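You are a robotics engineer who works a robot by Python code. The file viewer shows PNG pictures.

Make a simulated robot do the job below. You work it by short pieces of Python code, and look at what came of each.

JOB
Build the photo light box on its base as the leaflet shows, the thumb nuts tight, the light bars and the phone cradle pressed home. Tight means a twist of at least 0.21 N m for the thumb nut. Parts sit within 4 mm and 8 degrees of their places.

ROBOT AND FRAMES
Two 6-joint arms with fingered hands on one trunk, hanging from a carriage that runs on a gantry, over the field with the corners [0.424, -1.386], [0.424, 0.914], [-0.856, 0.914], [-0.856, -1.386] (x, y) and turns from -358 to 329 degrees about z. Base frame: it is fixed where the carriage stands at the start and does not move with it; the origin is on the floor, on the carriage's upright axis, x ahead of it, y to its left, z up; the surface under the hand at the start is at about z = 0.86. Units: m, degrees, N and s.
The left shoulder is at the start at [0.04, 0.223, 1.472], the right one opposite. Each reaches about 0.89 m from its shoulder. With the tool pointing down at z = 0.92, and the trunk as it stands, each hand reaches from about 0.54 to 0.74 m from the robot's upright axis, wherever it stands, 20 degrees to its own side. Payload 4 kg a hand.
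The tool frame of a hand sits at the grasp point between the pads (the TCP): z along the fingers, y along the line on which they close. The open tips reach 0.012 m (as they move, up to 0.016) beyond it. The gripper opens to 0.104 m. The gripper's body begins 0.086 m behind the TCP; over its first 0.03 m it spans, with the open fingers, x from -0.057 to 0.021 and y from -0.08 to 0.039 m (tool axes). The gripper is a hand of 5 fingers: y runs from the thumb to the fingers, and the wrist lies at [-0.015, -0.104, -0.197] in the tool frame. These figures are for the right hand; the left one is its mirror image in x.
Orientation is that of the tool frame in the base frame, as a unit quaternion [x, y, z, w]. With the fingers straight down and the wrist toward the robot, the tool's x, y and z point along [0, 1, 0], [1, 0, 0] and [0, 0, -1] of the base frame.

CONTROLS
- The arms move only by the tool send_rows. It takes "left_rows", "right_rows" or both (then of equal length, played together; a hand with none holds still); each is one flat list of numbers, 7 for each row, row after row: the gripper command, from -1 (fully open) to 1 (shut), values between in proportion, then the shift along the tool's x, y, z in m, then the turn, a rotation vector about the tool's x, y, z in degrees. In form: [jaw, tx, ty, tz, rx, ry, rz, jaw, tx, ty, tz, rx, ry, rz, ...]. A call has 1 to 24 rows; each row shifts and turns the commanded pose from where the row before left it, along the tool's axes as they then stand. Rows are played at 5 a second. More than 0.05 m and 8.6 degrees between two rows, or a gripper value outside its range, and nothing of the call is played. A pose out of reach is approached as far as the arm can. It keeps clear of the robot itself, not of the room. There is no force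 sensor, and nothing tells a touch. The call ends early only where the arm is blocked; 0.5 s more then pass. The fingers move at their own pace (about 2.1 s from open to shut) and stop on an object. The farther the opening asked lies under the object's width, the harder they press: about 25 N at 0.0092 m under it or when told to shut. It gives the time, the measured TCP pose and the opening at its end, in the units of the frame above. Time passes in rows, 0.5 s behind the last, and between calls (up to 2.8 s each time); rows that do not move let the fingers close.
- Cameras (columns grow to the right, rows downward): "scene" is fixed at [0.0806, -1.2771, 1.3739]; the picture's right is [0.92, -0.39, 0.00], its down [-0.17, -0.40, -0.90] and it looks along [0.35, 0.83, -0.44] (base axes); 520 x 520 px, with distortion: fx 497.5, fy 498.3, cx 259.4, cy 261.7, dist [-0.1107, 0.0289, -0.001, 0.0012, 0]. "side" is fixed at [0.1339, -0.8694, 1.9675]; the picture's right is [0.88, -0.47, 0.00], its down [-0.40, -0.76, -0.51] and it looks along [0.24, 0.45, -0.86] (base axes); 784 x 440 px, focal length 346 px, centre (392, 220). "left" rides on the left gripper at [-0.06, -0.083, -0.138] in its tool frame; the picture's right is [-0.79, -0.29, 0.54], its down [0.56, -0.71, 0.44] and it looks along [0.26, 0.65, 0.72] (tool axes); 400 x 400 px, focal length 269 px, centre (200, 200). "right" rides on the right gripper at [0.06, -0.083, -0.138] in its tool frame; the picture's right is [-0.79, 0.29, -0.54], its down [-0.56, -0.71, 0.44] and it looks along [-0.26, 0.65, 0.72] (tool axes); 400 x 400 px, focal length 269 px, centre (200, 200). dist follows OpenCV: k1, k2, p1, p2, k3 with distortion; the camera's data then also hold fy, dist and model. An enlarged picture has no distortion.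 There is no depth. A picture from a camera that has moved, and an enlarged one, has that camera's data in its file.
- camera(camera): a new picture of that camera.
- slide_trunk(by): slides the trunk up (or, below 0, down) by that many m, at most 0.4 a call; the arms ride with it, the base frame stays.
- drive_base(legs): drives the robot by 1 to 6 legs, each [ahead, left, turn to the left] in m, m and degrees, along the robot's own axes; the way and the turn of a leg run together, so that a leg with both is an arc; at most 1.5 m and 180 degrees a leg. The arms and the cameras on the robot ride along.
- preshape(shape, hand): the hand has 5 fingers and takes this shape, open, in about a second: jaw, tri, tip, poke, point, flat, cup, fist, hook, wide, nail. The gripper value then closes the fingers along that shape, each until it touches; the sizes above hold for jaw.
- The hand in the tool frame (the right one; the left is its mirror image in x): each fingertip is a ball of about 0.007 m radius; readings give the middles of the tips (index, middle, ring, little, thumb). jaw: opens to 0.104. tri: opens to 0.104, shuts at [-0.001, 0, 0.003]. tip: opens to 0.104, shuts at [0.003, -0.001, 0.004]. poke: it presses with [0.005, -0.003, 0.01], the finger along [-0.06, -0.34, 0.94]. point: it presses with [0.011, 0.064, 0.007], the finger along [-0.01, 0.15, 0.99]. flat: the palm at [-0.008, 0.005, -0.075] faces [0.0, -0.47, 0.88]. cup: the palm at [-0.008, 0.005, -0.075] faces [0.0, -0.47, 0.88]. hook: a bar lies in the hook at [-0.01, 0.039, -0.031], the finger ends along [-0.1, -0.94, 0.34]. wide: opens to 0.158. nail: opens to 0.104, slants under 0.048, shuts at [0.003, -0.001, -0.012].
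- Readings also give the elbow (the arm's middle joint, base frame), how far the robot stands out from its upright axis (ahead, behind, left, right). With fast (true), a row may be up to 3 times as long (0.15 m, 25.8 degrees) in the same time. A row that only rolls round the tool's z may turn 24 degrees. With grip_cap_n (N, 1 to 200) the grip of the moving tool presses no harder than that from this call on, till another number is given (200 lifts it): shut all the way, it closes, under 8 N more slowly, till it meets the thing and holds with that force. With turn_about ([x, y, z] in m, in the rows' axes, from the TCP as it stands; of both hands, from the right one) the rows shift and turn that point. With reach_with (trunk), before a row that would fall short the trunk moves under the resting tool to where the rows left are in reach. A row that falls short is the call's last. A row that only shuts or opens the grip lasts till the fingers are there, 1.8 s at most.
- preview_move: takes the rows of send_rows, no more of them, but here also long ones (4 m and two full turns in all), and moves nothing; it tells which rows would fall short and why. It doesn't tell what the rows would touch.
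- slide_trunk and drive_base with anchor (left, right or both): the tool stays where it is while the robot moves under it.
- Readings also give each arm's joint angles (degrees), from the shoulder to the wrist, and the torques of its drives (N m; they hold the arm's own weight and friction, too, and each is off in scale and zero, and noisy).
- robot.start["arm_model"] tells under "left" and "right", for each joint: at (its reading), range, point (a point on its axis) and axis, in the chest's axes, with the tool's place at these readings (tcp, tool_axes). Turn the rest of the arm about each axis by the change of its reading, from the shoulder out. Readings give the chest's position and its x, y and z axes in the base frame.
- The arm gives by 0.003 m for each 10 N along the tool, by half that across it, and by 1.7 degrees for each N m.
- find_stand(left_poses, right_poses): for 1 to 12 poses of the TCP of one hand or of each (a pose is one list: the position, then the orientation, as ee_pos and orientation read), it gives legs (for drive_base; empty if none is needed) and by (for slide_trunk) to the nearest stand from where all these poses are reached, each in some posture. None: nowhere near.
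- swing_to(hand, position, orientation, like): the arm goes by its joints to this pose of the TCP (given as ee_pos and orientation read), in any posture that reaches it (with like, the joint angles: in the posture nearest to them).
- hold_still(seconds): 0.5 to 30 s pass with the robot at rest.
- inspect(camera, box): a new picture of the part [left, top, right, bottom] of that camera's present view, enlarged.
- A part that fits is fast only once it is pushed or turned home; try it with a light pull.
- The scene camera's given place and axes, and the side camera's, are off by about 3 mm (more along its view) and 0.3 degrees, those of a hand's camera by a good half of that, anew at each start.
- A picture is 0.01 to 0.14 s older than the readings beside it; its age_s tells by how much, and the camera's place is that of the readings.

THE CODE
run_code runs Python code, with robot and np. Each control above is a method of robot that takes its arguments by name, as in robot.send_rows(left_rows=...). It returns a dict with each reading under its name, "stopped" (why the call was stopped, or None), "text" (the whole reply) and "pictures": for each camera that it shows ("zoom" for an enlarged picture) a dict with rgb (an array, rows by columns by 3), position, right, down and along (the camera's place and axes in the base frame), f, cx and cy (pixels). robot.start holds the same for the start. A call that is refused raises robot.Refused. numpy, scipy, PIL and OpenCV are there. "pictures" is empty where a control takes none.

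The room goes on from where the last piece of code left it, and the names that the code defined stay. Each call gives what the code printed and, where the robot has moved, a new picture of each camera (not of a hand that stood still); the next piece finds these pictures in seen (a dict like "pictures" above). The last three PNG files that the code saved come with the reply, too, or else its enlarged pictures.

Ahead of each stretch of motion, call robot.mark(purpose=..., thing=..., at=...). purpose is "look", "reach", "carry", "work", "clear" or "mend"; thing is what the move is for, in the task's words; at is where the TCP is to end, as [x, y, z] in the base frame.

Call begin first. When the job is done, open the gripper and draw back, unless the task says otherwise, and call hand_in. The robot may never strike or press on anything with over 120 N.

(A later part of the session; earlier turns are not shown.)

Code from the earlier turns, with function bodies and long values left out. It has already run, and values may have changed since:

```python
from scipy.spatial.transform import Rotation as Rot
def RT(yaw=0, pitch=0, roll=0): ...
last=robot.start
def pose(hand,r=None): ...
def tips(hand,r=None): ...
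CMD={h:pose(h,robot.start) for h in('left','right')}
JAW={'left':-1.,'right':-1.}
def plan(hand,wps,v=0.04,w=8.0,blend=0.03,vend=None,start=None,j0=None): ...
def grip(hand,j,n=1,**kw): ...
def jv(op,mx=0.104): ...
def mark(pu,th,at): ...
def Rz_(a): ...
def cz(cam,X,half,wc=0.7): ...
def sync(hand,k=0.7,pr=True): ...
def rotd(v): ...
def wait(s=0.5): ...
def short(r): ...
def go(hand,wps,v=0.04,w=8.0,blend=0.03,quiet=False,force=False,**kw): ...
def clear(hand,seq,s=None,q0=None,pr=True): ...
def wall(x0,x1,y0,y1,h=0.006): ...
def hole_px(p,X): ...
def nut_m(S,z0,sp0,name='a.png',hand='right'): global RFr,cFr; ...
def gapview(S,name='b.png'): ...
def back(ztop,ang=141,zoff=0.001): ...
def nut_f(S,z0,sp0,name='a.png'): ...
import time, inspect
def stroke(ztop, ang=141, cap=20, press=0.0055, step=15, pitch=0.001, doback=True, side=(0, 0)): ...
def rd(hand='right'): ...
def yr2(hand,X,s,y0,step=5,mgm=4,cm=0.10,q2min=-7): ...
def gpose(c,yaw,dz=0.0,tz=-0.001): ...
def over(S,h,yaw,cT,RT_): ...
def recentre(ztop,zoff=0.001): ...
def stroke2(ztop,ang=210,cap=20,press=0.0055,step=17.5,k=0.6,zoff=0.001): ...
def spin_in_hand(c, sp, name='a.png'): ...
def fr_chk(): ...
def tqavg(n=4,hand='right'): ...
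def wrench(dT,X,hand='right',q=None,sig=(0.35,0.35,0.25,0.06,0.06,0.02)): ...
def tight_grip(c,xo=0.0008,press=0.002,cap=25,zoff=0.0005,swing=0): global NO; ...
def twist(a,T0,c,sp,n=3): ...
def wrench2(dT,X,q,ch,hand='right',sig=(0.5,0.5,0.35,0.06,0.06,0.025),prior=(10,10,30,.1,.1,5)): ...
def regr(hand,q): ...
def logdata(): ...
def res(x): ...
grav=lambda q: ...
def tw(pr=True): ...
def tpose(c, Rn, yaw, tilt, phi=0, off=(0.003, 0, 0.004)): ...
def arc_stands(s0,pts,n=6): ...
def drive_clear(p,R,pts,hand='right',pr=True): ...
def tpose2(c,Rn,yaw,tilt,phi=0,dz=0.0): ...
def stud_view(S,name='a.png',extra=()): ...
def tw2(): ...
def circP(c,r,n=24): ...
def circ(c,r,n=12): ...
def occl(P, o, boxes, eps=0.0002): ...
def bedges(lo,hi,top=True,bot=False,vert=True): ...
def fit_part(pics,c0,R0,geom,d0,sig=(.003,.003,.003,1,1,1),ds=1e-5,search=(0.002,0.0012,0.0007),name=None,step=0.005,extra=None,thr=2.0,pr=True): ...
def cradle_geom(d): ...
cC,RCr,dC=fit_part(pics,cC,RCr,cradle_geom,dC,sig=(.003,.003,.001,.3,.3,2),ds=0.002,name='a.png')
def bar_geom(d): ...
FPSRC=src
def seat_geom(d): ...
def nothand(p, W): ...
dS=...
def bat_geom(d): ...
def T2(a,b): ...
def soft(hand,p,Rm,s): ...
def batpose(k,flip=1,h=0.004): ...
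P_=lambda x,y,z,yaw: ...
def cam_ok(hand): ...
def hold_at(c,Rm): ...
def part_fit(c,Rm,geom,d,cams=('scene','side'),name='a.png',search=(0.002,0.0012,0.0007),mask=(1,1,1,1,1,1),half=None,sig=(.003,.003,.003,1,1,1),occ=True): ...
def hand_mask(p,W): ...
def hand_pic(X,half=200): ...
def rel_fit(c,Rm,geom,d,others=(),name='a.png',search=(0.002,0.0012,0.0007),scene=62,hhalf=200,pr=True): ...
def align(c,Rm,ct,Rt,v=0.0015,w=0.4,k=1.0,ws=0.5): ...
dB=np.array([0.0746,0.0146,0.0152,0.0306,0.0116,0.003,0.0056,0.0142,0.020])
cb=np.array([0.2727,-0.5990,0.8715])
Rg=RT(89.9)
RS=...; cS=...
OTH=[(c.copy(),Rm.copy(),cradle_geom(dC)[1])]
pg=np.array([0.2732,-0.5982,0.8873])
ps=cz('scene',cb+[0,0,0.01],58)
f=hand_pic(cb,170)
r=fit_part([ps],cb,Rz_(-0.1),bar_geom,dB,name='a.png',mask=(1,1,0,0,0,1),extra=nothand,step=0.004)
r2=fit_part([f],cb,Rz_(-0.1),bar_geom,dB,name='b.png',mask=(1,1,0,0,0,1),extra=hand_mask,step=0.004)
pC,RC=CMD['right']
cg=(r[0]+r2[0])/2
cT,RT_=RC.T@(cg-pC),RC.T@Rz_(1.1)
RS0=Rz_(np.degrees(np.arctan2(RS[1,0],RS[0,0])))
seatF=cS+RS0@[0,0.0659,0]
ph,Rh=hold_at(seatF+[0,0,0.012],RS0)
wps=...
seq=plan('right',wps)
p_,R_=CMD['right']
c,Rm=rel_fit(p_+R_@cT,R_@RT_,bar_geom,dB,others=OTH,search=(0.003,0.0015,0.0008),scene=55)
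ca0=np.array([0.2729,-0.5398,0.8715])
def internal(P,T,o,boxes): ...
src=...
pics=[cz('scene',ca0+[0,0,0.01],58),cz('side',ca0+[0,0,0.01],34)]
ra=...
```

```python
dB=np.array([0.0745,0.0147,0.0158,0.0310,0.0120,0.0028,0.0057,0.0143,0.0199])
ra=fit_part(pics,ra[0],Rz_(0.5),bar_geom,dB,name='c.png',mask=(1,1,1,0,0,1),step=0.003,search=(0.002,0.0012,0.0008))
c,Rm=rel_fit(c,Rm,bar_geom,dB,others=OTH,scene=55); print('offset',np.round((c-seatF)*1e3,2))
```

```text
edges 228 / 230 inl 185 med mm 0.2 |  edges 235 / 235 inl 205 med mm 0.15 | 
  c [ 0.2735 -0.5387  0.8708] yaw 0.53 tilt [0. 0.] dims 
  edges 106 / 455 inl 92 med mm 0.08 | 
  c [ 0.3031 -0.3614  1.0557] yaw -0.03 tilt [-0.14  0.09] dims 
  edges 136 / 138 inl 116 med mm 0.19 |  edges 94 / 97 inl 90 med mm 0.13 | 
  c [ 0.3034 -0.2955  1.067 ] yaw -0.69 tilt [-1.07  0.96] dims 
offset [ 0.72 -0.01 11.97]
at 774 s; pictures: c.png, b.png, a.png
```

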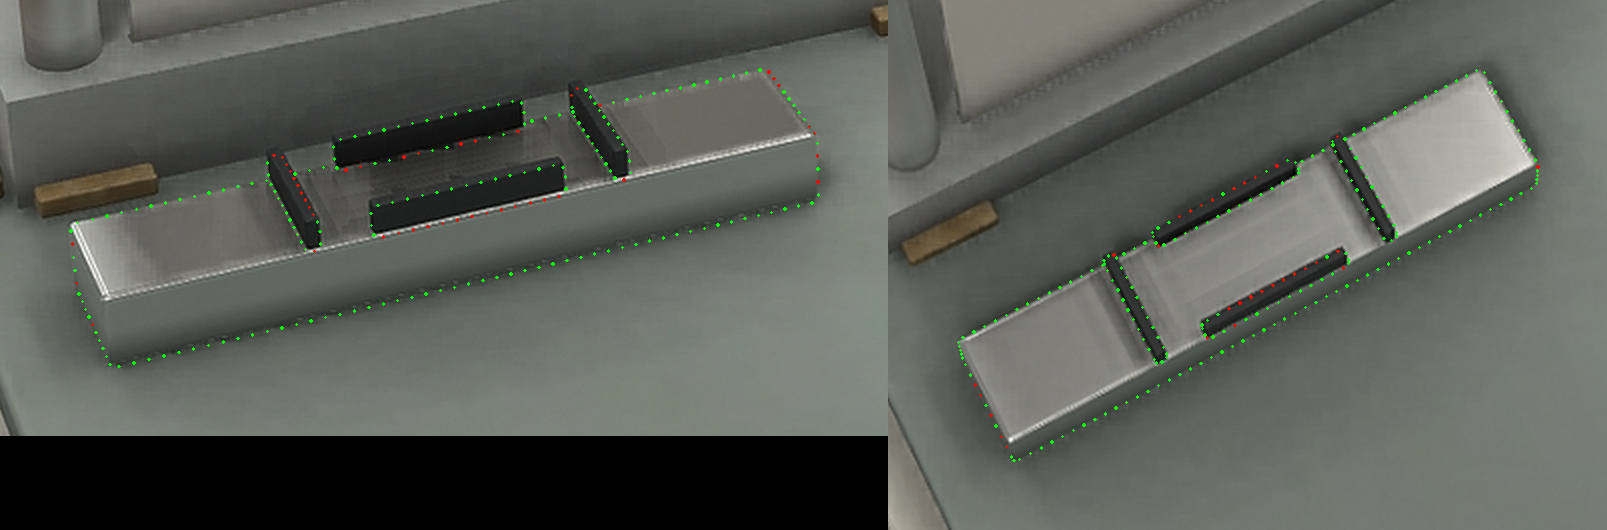

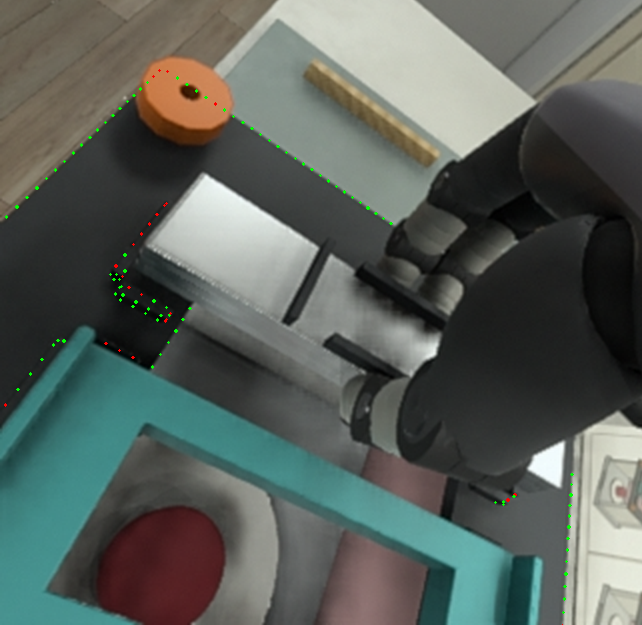

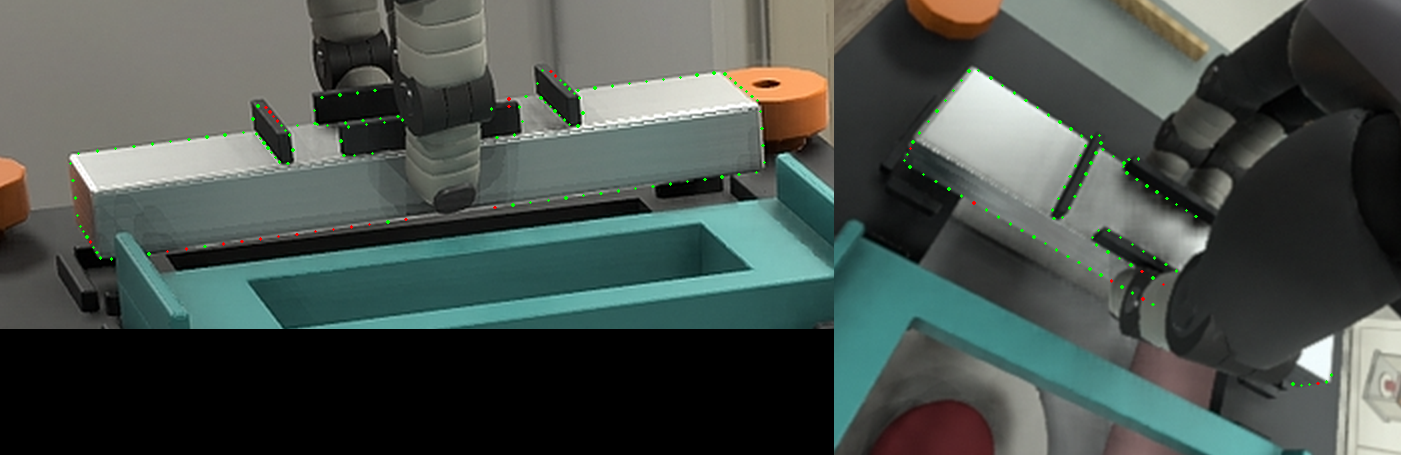

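```python
PLACED=[(OTH[0][0],OTH[0][1],cradle_geom,dC)]
def world_geom(d):
    E,B=seat_geom(dS); E=list(E); B=list(B)
    for c_,R__,g,dd in PLACED:
        e,b=g(dd); t=RS.T@(c_-cS); Rr=RS.T@R__
        if g is cradle_geom: E+=[(t+Rr@np.array(a),t+Rr@np.array(b_)) for a,b_ in e]
        B+=[(t+np.array(lo),t+np.array(hi)) for lo,hi in b]
    return E,B
src=inspect.getsource(rel_fit).replace("fit_part([f],cS,RS,seat_geom,dS,","fit_part([f],cS,RS,world_geom,np.zeros(1),").replace("parts=[(c,Rm,geom(d)[1])]+list(others)","parts=[(c,Rm,geom(d)[1])]"); exec(src)
Rm=Rot.from_matrix([Rm,rotd([0.5,0,0.2])@Rm]).mean().as_matrix()
c,Rm=align(c,Rm,seatF+[0,0,0.0068],RS0,v=0.002); sync('right',0.5); c,Rm=rel_fit(c,Rm,bar_geom,dB,others=OTH,scene=55); print('offset',np.round((c-seatF)*1e3,2)); tw()
```

```text
sync right [[-0.9, -0.4, -0.1], [-0.2, -1.1, -0.2], [0.5, -0.6, -0.4]] [-0.35 -0.05 -0.12]
  edges 227 / 717 inl 213 med mm 0.09 | 
  c [ 0.3027 -0.3607  1.0559] yaw 0.03 tilt [0.06 0.04] dims 
  edges 109 / 114 inl 99 med mm 0.18 |  edges 95 / 96 inl 91 med mm 0.12 | 
  c [ 0.3027 -0.2971  1.0617] yaw -0.09 tilt [0.02 1.59] dims 
offset [-0.01 -1.63  6.67]
yaw 89 open 0.0252 F [-0.1 -0.   0.9] twist 0.00 err [-0.8 -0.1  0. ]
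at 776 s; pictures: scene, right, side, b.png, a.png
```

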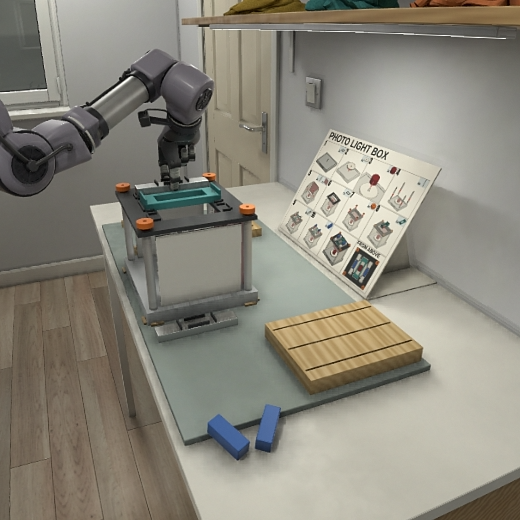

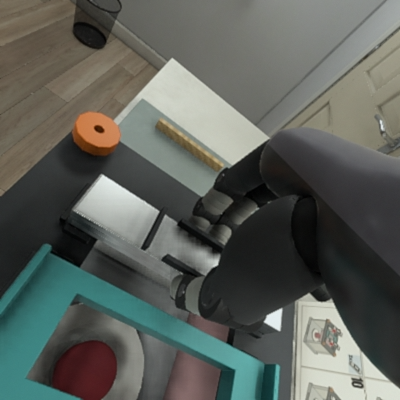

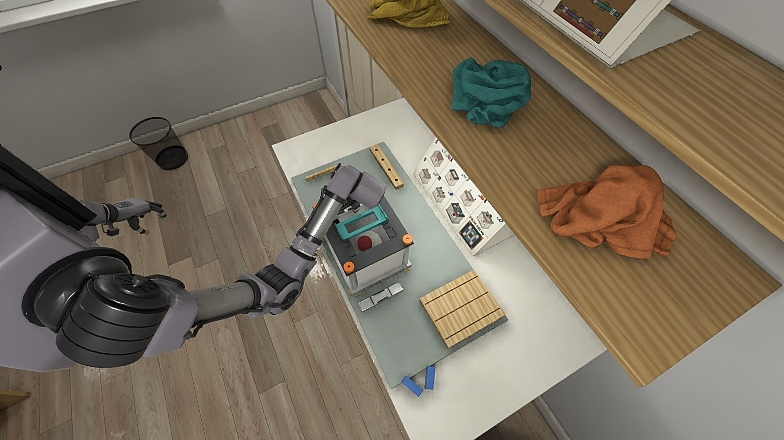

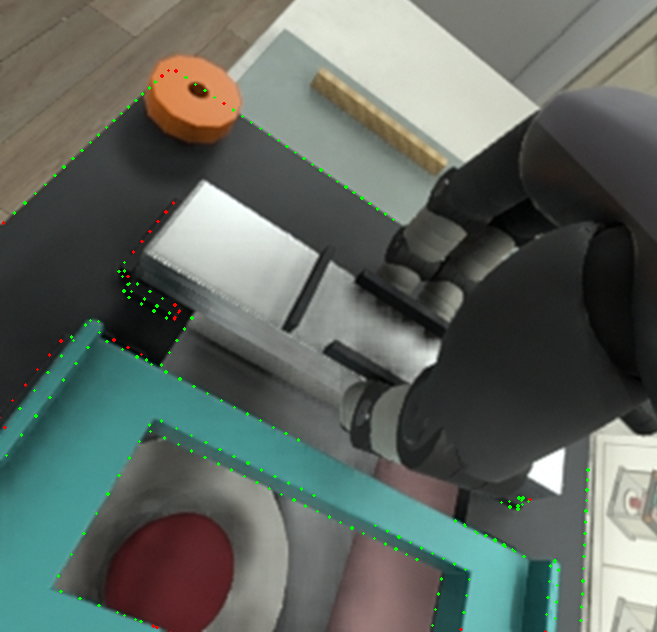

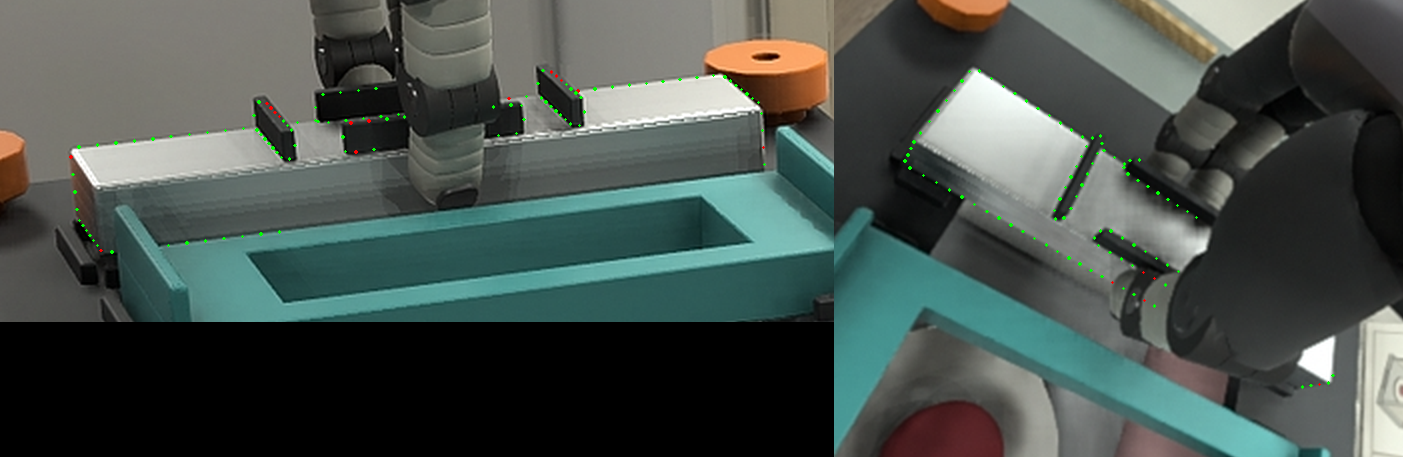

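```python
p_,R_=CMD['right']; D=rotd([0.6,0,0.05]); p1=c+D@(p_-c)+[0,0.0016,-0.0004]; d=np.array([0,0,-0.0068])
go('right',[(p1,D@R_,JAW['right'],0.001),(p1+d,D@R_,JAW['right'],0.002)],blend=0.0003,quiet=True); wait(0.5); tw()
c,Rm=rel_fit(seatF+[0,0,0.0003],RS0,bar_geom,dB,others=OTH,scene=55,search=(0.003,0.0015,0.0008)); print('offset',np.round((c-seatF)*1e3,2))
```

```text
yaw 89 open 0.0232 F [ 0.1 -0.5 -3.1] twist -0.04 err [-0.1 -0.4  0.6]
  edges 221 / 706 inl 205 med mm 0.1 | 
  c [ 0.3031 -0.3613  1.0557] yaw 0.08 tilt [-0.21  0.05] dims 
  edges 99 / 104 inl 91 med mm 0.16 |  edges 95 / 96 inl 86 med mm 0.15 | 
  c [ 0.3029 -0.295   1.0551] yaw 0.17 tilt [0.33 0.86] dims 
offset [0.25 0.45 0.12]
at 778 s; pictures: scene, right, side, b.png, a.png
```

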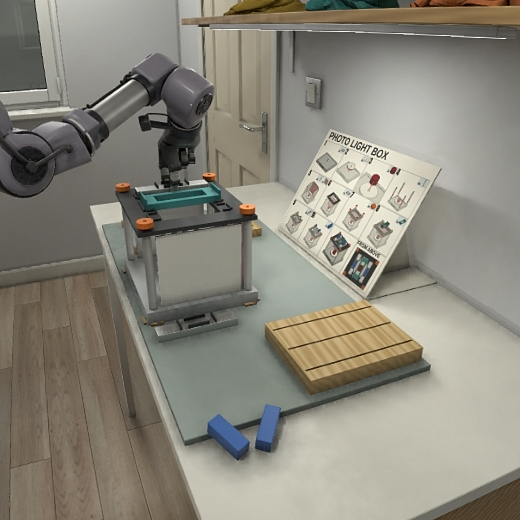

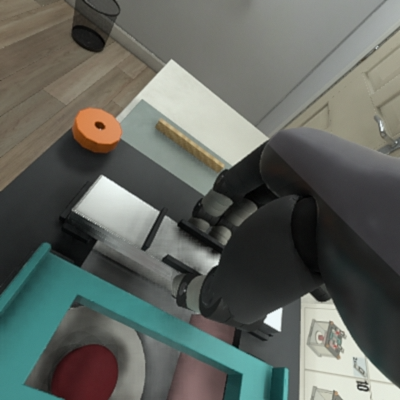

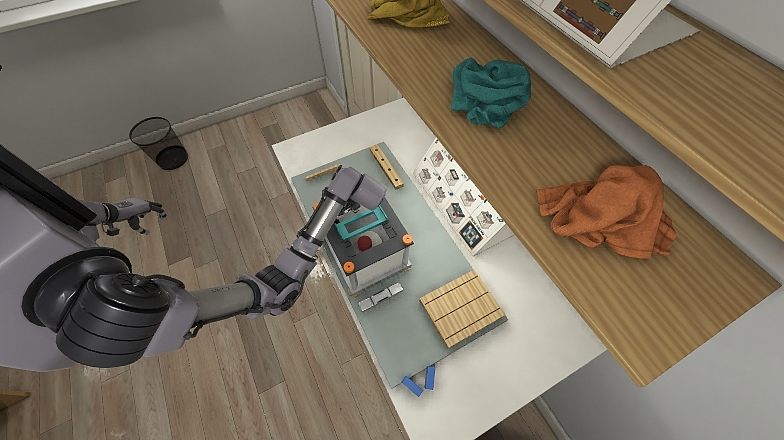

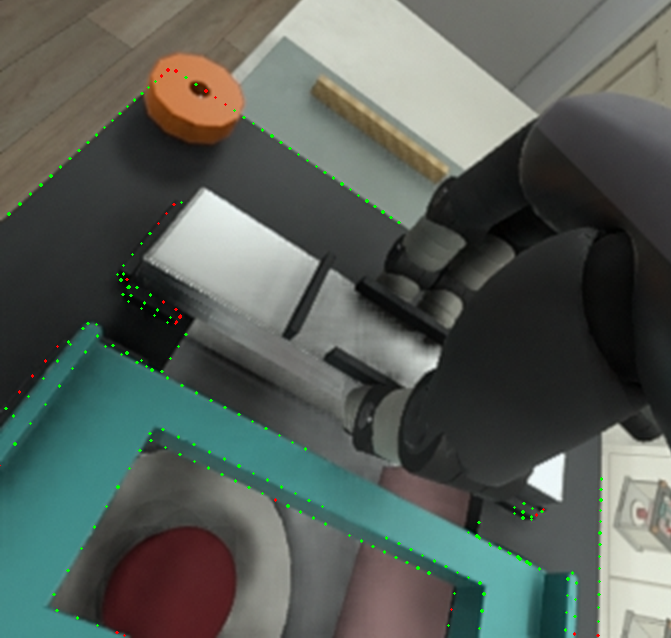

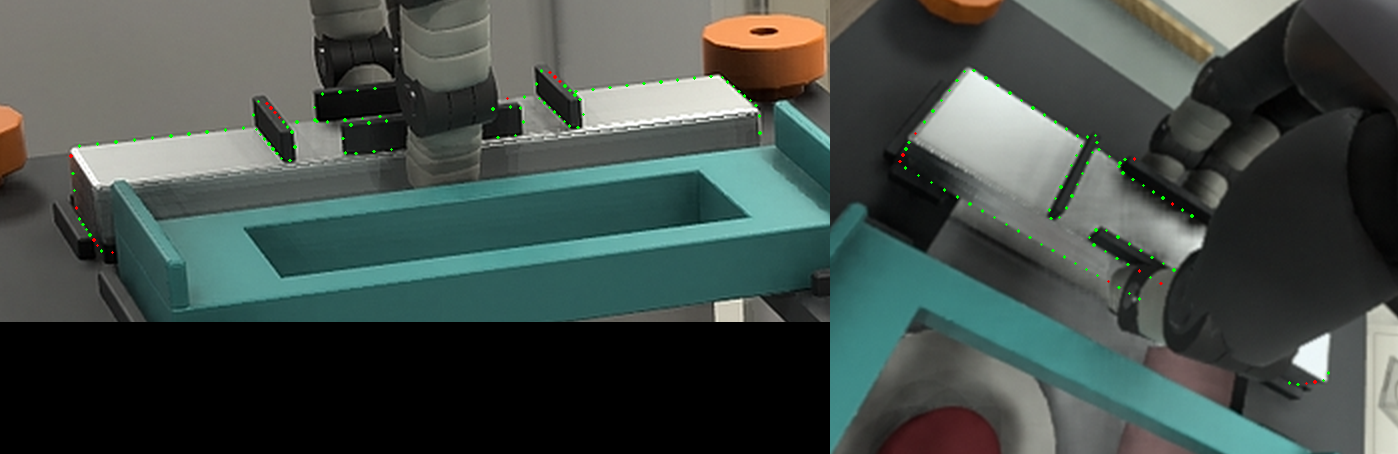

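```python
def press_pull(c,Rm,geom,d,JF,dn=0.0075,up=0.0035,scene=55):
    p_,R_=CMD['right']; mark('work',THING,p_-[0,0,0.002])
    go('right',[(p_-[0,0,dn],R_,JF,0.003)],quiet=True,grip_cap_n=25); tw(); print(last['right_fingertips'])
    ex=lambda p,W:nothand(p,W)&np.all([~occl((W-c_)@R__,R__.T@(p['position']-c_),B,eps=-0.0003) for c_,R__,B in OTH],0)
    fit_part([cz('scene',c+[0,0,0.008],scene)],c,Rm,geom,d,mask=(1,0,1,0,1,0),extra=ex,step=0.003)
    pz=pose('right')[0][2]
    go('right',[(p_+[0,0,up],R_,JF,0.004)],quiet=True); wait(0.5); tw(); print(last['right_fingertips'],pose('right')[0],pz)
    return fit_part([cz('scene',c+[0,0,0.008],scene)],c+[0,0,0.001],Rm,geom,d,mask=(1,0,1,0,1,0),extra=ex,name='a.png',step=0.003,search=(0.003,0.0015,0.0008))
THING='light bar'; JF=jv(0.014)
r=press_pull(c,Rm,bar_geom,dB,JF)
```

```text
yaw 89 open 0.0232 F [  2.9   2.3 -15.2] twist -0.06 err [-0.4  1.5  7.7]
[[0.0071, 0.0162, 0.0026], [-0.0102, 0.018, 0.002], [-0.0269, -0.0046, -0.0653], [-0.0433, -0.0075, -0.0719], [-0.0003, -0.0177, 0.002]]
  edges 135 / 142 inl 130 med mm 0.13 | 
  c [ 0.3031 -0.295   1.0551] yaw 0.17 tilt [0.29 0.86] dims 
yaw 89 open 0.0224 F [-3.1 -2.   5.1] twist -0.05 err [-1.5  0.1 -2.3]
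[[0.0065, 0.0183, 0.0027], [-0.0097, 0.0179, 0.0023], [-0.0269, -0.0046, -0.0653], [-0.0433, -0.0075, -0.0719], [-0.0003, -0.0177, 0.002]] [ 0.3008 -0.2954  1.0715] 1.0705
  edges 140 / 148 inl 126 med mm 0.15 | 
  c [ 0.3018 -0.295   1.0557] yaw 0.17 tilt [-0.09  0.86] dims
at 781 s; pictures: scene, side, a.png
```

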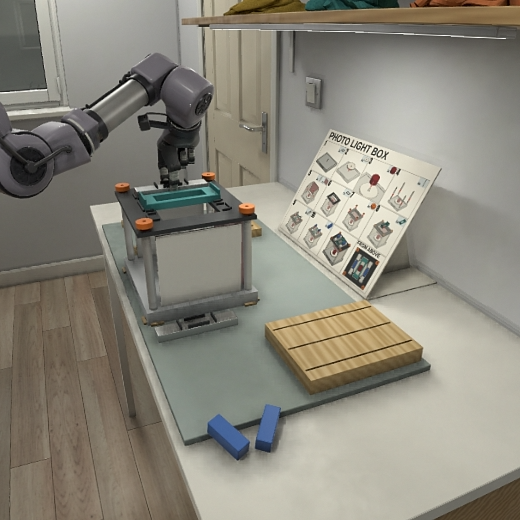

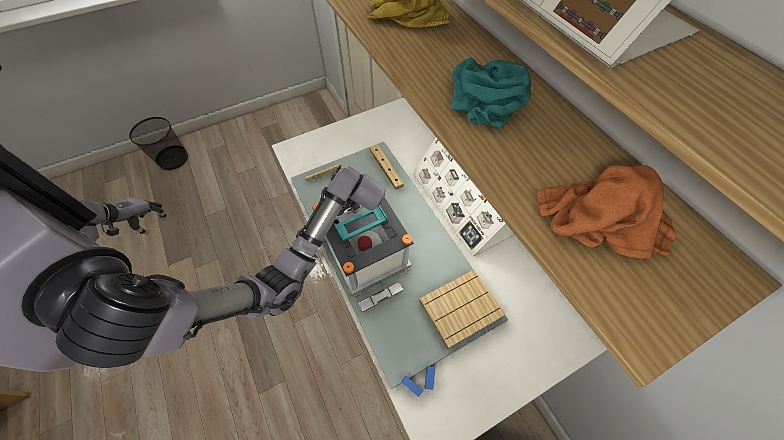

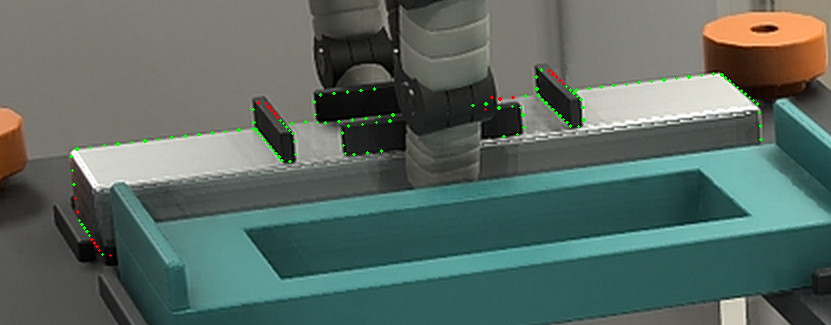

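```python
def base_geom(d):
    L,W,H=d; return bedges((-L,-W,0),(L,W,H),bot=True),[((-L,-W,0),(L,W,H))]
cb0=np.array([0.303,-0.3614,0.871]); ex=lambda p,W:(W[:,1]<-0.485)|((W[:,0]<0.2)&(W[:,1]<-0.36))
r_=fit_part([cz('scene',np.array([0.30,-0.49,0.885]),70),cz('side',np.array([0.30,-0.49,0.885]),42)],cb0,np.eye(3),base_geom,[0.11,0.13,0.024],ds=0.003,mask=(0,0,0,0,0,0),extra=ex,name='a.png',search=(0.004,0.002,0.001))
```

```text
edges 149 / 151 inl 125 med mm 0.13 |  edges 150 / 151 inl 107 med mm 0.14 | 
  c [ 0.303  -0.3614  0.871 ] yaw 0.0 tilt [0. 0.] dims [108.96 130.09  26.05]
at 781 s; pictures: a.png
```

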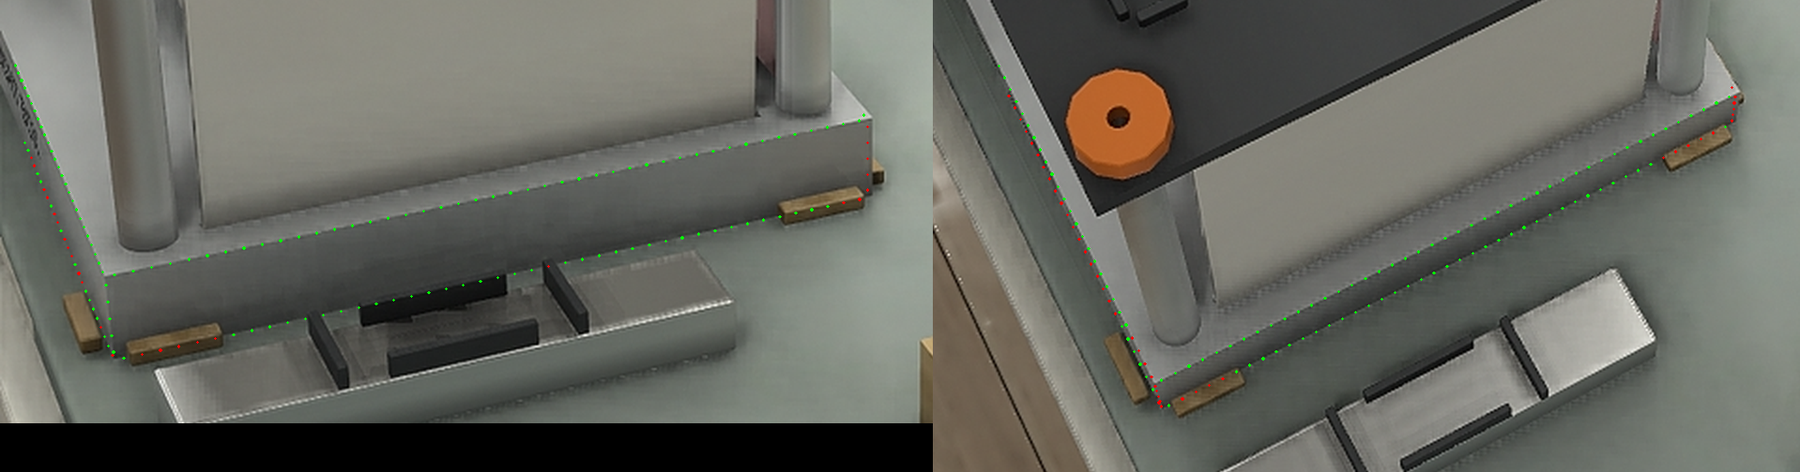

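```python
p_,R_=CMD['right']; mark('clear','light bar',p_+[0,0,0.045])
go('right',[(p_-[0,0,0.003],R_,JF)],v=0.003,quiet=True); grip('right',jv(0.036),1,quiet=True,grip_cap_n=200); tw(); sync('right',0.8)
cb=np.array([0.2735,-0.5387,0.8712]); Rg=rotd([5,0,0])@RT(90.5); pg=cb+[0,-0.0015,0.0155]-Rg@[0,0,0.004]
mark('reach','light bar',pg); p_,R_=CMD['right']
wps=[(p_+[0,0,0.045],R_,jv(0.036),0.02),(np.array([0.28,-0.565,1.115]),Rg,jv(0.038)),(pg+[0,-0.022,0.10],Rg,jv(0.038)),(pg+[0,-0.002,0.028],Rg,jv(0.038),0.02)]
clear('right',plan('right',wps)[2:],q0=np.array(last['right_joint angles']))
go('right',wps); wait(0.5); sync('right',0.8); print(last['right_fingertips'])
f=hand_pic(cb,190); r=fit_part([f],cb,Rz_(0.5),bar_geom,dB,search=(0.003,0.0015,0.0008),name='a.png',mask=(1,1,0,0,0,1),extra=hand_mask,step=0.004)
def noparts(p,W): return np.all([~occl((W-c_)@R__,R__.T@(p['position']-c_),B,eps=-0.0003) for c_,R__,B in OTH],0)
pd=cz('side',cS,48,0.6)
cS,RS,_=fit_part([pd],cS,RS,seat_geom,dS,mask=(1,1,0,0,0,1),extra=lambda p,W:noparts(p,W)&~occl((W-seatF)@RS0,RS0.T@(p['position']-seatF),bar_geom(dB)[1],eps=-0.001))
r1=fit_part([pd],OTH[0][0],OTH[0][1],cradle_geom,dC,mask=(1,1,0,0,0,1))
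r2=fit_part([cz('side',seatF,36,0.6)],seatF,RS0,bar_geom,dB,mask=(1,1,0,0,0,1),extra=noparts,name='b.png',step=0.003)
```

```text
yaw 89 open 0.0376 F [-0.1 -0.   0.3] twist -0.01 err [-1.1 -1.7 -0.8]
sync right [[-1.1, -1.7, -0.8], [-2.0, -0.2, -0.0], [-1.3, -1.1, 0.0]] [-0.14  0.23 -0.1 ]
  clear {'box': (15, 'kn'), 'table': (78, 'kn')} mg 16 cond 0.21 e 0.0 q [  3  32  79  73 -70 -77]
verify right rows 17 margin 16.2 err 0.0 min|q6| 65 max step 11 end q [  3.  32.   0.  79.  73. -70. -77.]
right pos [ 0.2745 -0.5383  0.9179] err mm [ 1.   4.2 -0.8] rot err [ 0.27 -0.22  0.29] open 0.0385 | stop None t 786.6
  q [3.0, 31.5, 0.0, 79.0, 73.0, -70.2, -77.6] tq [9.07, 9.65, 0.27, 6.56, 0.01, 0.21, 0.08] chest [-0.2795, -0.409, 1.499]
sync right [[0.6, 3.6, -0.5], [0.9, 4.2, 0.8], [1.4, 3.5, 0.2]] [ 0.26 -0.21  0.34]
[[0.0074, 0.0259, 0.0045], [-0.0103, 0.0265, 0.004], [-0.0265, -0.007, -0.0551], [-0.0415, -0.0092, -0.0617], [0.0003, -0.0271, 0.0029]]
  edges 110 / 112 inl 104 med mm 0.12 | 
  c [ 0.2733 -0.5374  0.8712] yaw 0.79 tilt [0. 0.] dims 
  edges 467 / 491 inl 401 med mm 0.14 | 
  c [ 0.3027 -0.3614  1.055 ] yaw 0.03 tilt [-0.    0.02] dims 
  edges 247 / 247 inl 246 med mm 0.05 | 
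  c [ 0.3028 -0.361   1.0548] yaw 0.38 tilt [ 0.01 -0.09] dims 
  edges 212 / 231 inl 199 med mm 0.15 | 
  c [ 0.3026 -0.2952  1.055 ] yaw -0.5 tilt [0. 0.] dims
at 787 s; pictures: scene, right, side, a.png, b.png
```

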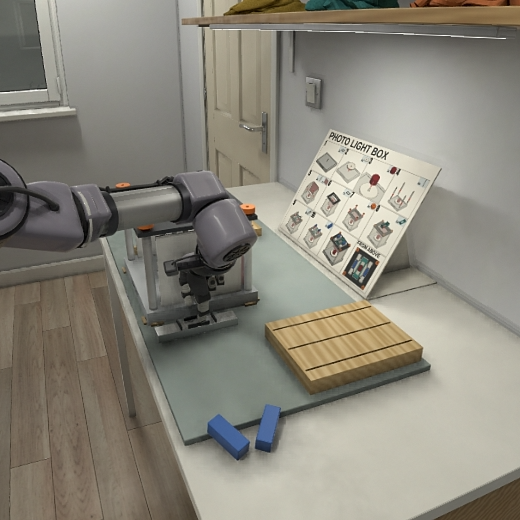

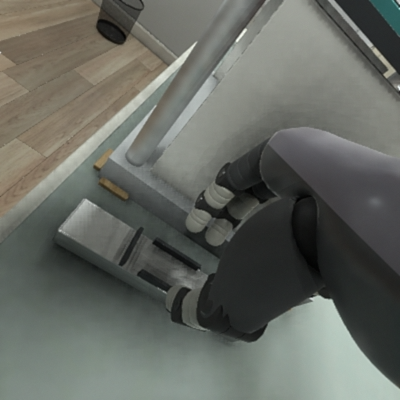

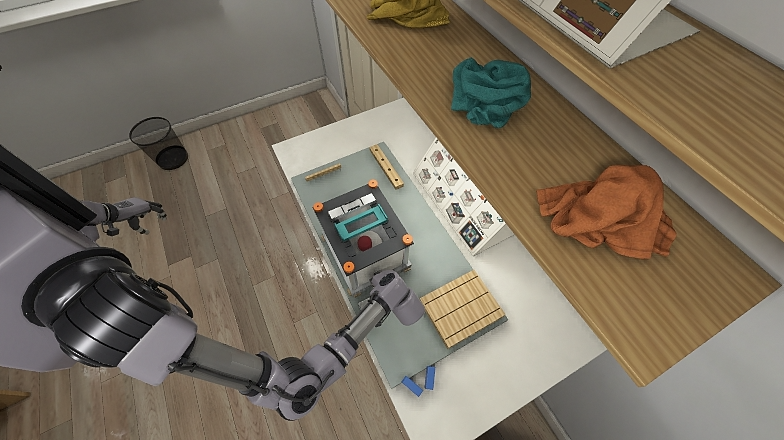

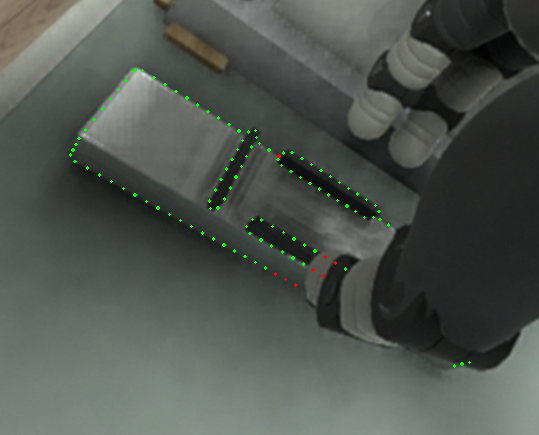

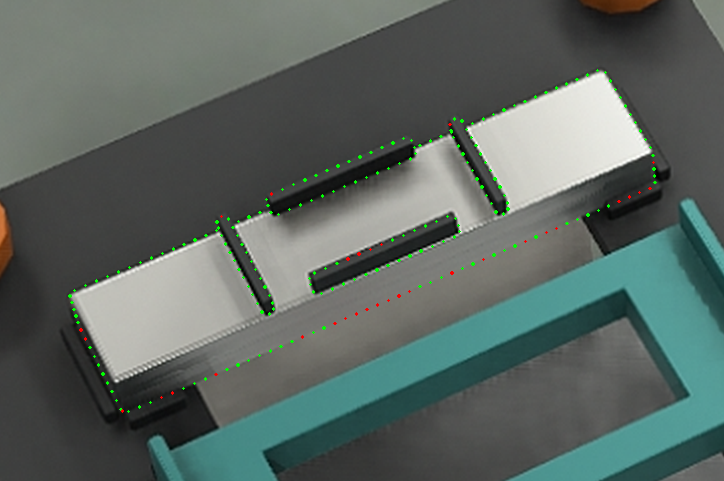

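```python
OTH.append((r2[0],r2[1],bar_geom(dB)[1])); PLACED.append((r2[0],r2[1],bar_geom,dB)); cBarF,RBarF=r2[:2]
pg=np.array([0.2734,-0.5385,0.8712])+[0,-0.0015,0.0157]-Rg@[0,0,0.004]
go('right',[(pg+[0,0,0.014],Rg,jv(0.038),0.008),(pg,Rg,jv(0.037),0.004)],quiet=True,blend=0.005); tw()
grip('right',jv(0.019),2,grip_cap_n=16); print(np.round(tips('right'),4)); tw(); sync('right',0.6)
ps=cz('scene',cb+[0,0,0.01],58); f=hand_pic(cb,170)
r=fit_part([ps],cb,Rz_(0.5),bar_geom,dB,name='a.png',mask=(1,1,0,1,0,1),extra=nothand,step=0.004,search=(0.003,0.0015,0.0008))
r2=fit_part([f],r[0],r[1],bar_geom,dB,name='b.png',mask=(1,1,0,1,0,1),extra=hand_mask,step=0.004)
```

```text
yaw 91 open 0.0353 F [-0.  -0.5  1. ] twist -0.02 err [ 0.6 -1.1 -0.8]
right pos [ 0.2741 -0.5401  0.8897] err mm [ 0.7  0.2 -1.2] rot err [-0.18 -0.08 -0.27] open 0.0247 | stop None t 790.2
  q [5.3, 28.9, 0.0, 71.7, 71.6, -68.9, -82.4] tq [10.01, 9.38, 0.35, 6.37, 0.15, 0.03, 0.02] chest [-0.2795, -0.4091, 1.499]
[[ 0.2679 -0.5198  0.8876]
 [ 0.2835 -0.52    0.8875]
 [ 0.3011 -0.5514  0.9511]
 [ 0.3162 -0.5548  0.9555]
 [ 0.2742 -0.5586  0.885 ]]
yaw 91 open 0.0247 F [-0.1  0.1  0.5] twist -0.00 err [ 0.7  0.2 -1.2]
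sync right [[0.7, 0.2, -1.2], [-0.6, 0.1, -1.6], [0.9, -0.6, -1.9]] [-0.17 -0.01 -0.22]
  edges 118 / 121 inl 107 med mm 0.12 | 
  c [ 0.2735 -0.5395  0.8712] yaw 0.02 tilt [0.01 2.3 ] dims 
  edges 99 / 100 inl 88 med mm 0.08 | 
  c [ 0.2739 -0.5379  0.8712] yaw 0.32 tilt [-0.    1.64] dims
at 790 s; pictures: scene, right, side, a.png, b.png
```

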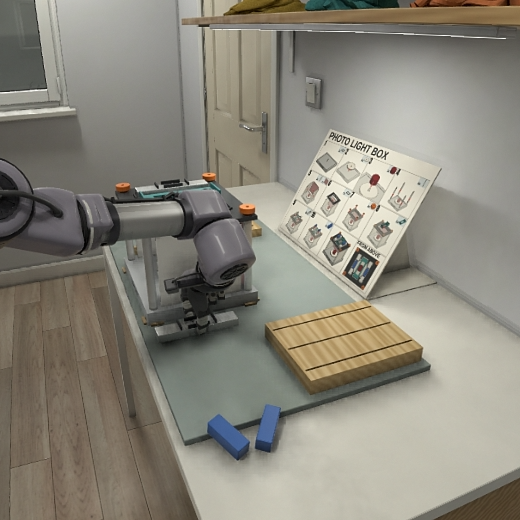

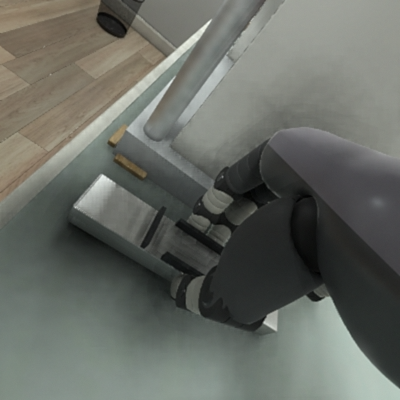

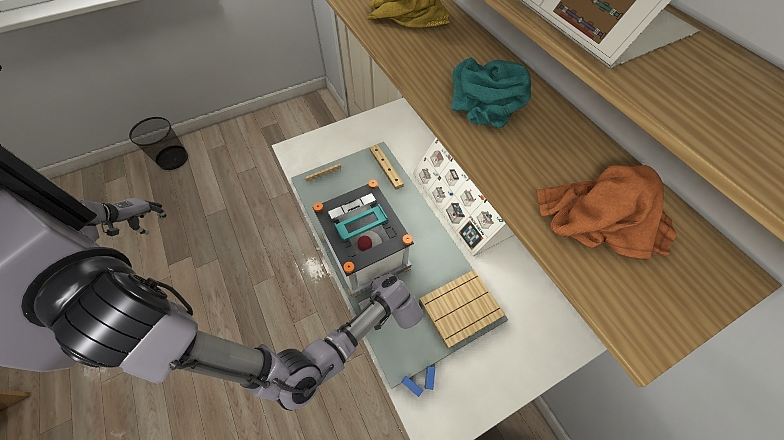

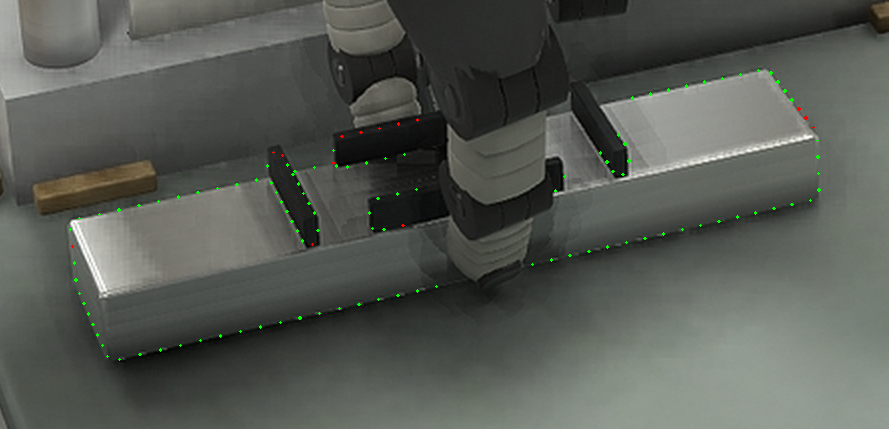

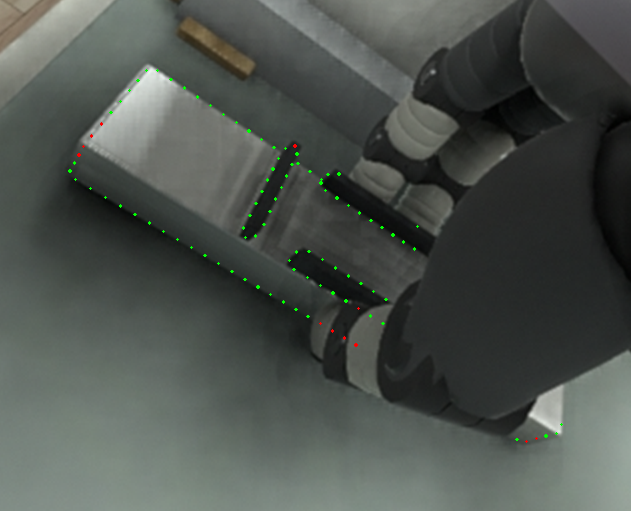

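```python
pC,RC=CMD['right']; cT,RT_=RC.T@(np.array([0.2737,-0.5386,0.8712])-pC),RC.T@Rz_(0.2); print(cT)
RS0=Rz_(np.degrees(np.arctan2(RS[1,0],RS[0,0]))); seatN=cS+RS0@[0,-0.0659,0]
ph,Rh=hold_at(seatN+[0,0,0.012],RS0)
wps=[(pC+[0,-0.006,0.03],RC,JAW['right'],0.015),(np.array([0.285,-0.565,0.98]),Rh),(np.array([0.30,-0.565,1.118]),Rh),(ph+[0,-0.005,0.03],Rh),(ph,Rh,JAW['right'],0.012)]
seq=plan('right',wps); clear('right',seq,q0=np.array(last['right_joint angles']))
mark('carry','light bar',ph-[0,0,0.012])
go('right',wps); wait(0.5); sync('right',0.7); p_,R_=CMD['right']
c,Rm=rel_fit(p_+R_@cT,R_@RT_,bar_geom,dB,others=OTH,search=(0.003,0.0015,0.0008),scene=62); print('offset',np.round((c-seatN)*1e3,2))
```

```text
[-0.0001  0.0002  0.0188]
  clear {'box': (15, 'kn'), 'table': (57, 'kn')} mg 26 cond 0.23 e 0.0 q [ 14  26 101  61 -87 -50]
verify right rows 14 margin 26.5 err 0.0 min|q6| 69 max step 9 end q [ 14.  26.   0. 101.  61. -87. -50.]
right pos [ 0.3028 -0.4282  1.0852] err mm [ 0.2  0.9 -0.5] rot err [-0.08  0.04  0.03] open 0.0234 | stop None t 793.5
  q [13.7, 26.1, 0.0, 101.3, 61.4, -87.7, -49.4] tq [12.6, 7.55, 0.18, 7.44, -0.03, 0.58, 0.06] chest [-0.2795, -0.4091, 1.499]
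sync right [[0.2, 0.8, -0.2], [-0.9, -0.1, 1.2], [-0.5, -1.8, 0.2]] [-0.07  0.    0.06]
  edges 377 / 425 inl 320 med mm 0.13 | 
  c [ 0.3025 -0.3617  1.0563] yaw -0.05 tilt [0.01 0.18] dims 
  edges 134 / 138 inl 126 med mm 0.14 |  edges 95 / 98 inl 88 med mm 0.11 | 
  c [ 0.3019 -0.4287  1.0677] yaw -0.65 tilt [0.09 0.25] dims 
offset [-0.76 -1.41 12.72]
at 794 s; pictures: scene, right, side, b.png, a.png
```

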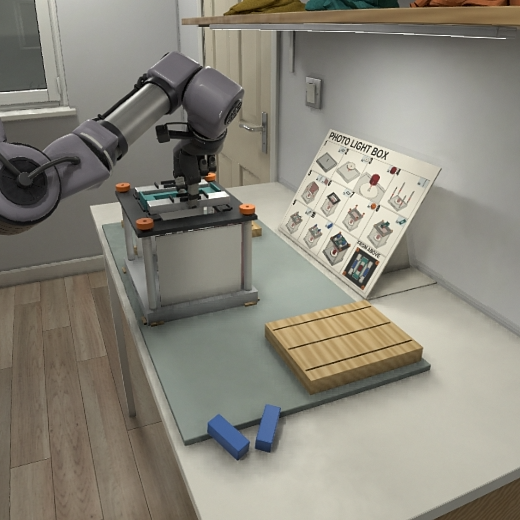

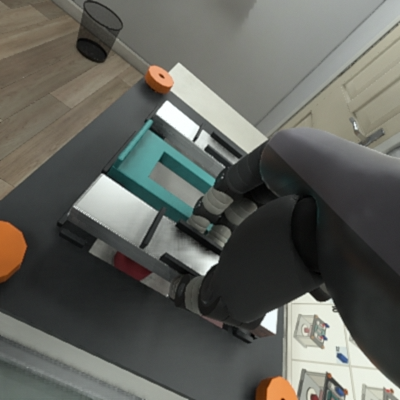

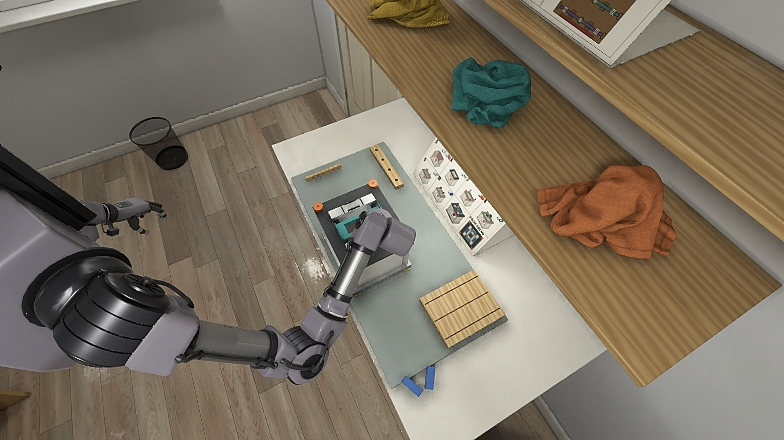

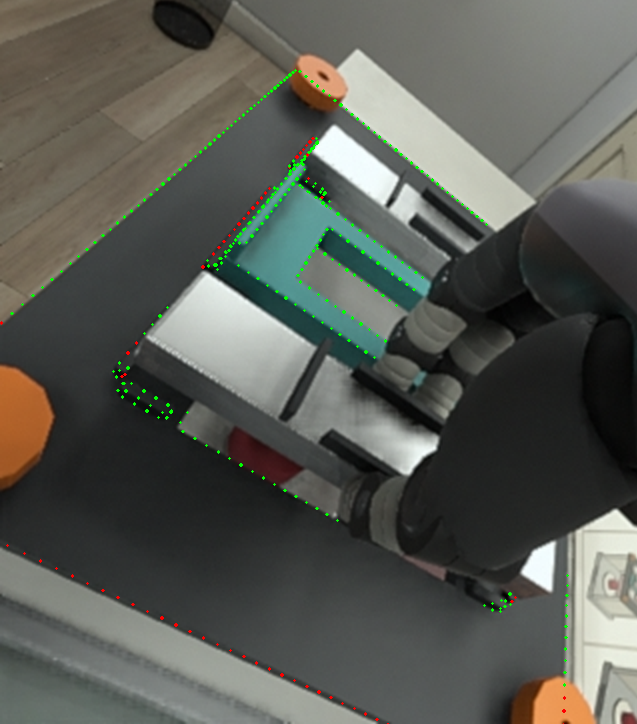

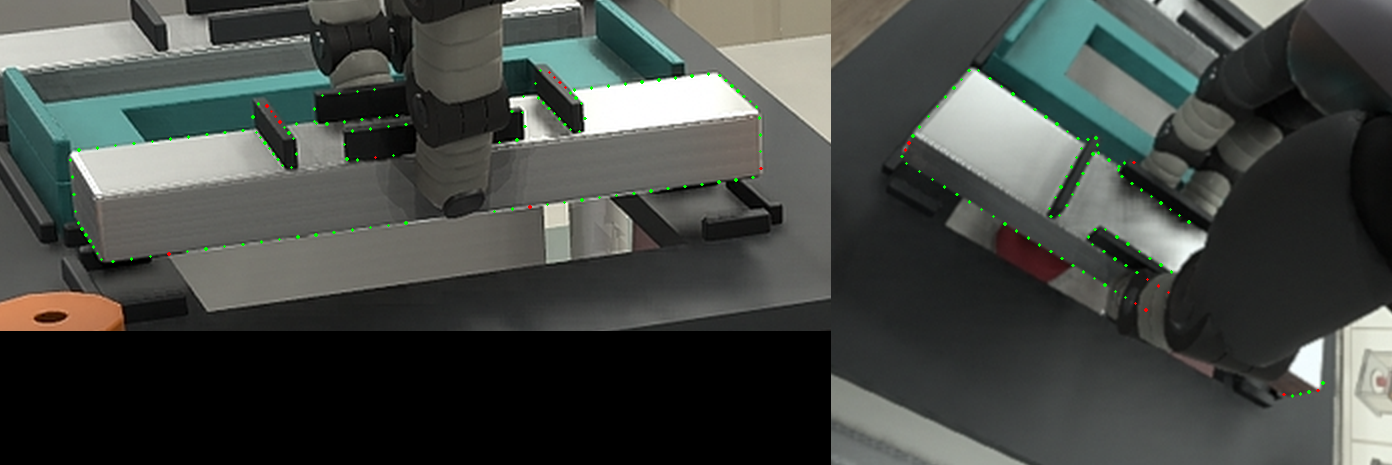

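```python
c,Rm=align(c,Rm,seatN+[0,0,0.0068],rotd([-0.6,0,0])@RS0,v=0.002); sync('right',0.5); c,Rm=rel_fit(c,Rm,bar_geom,dB,others=OTH,scene=62); print('offset',np.round((c-seatN)*1e3,2)); tw()
```

```text
sync right [[0.8, -1.4, 0.9], [0.2, -0.5, 1.2], [2.7, -1.5, 0.4]] [ 0.36  0.1  -0.15]
  edges 376 / 429 inl 332 med mm 0.13 | 
  c [ 0.3034 -0.3623  1.0575] yaw -0.09 tilt [-0.24  0.5 ] dims 
  edges 135 / 138 inl 130 med mm 0.15 |  edges 94 / 98 inl 90 med mm 0.1 | 
  c [ 0.3037 -0.4282  1.0624] yaw 0.57 tilt [-0.03  0.12] dims 
offset [ 0.99 -0.87  7.38]
yaw 91 open 0.0247 F [-0.2  0.   0.8] twist -0.01 err [ 0.2 -0.8  0.5]
at 796 s; pictures: scene, right, side, b.png, a.png
```

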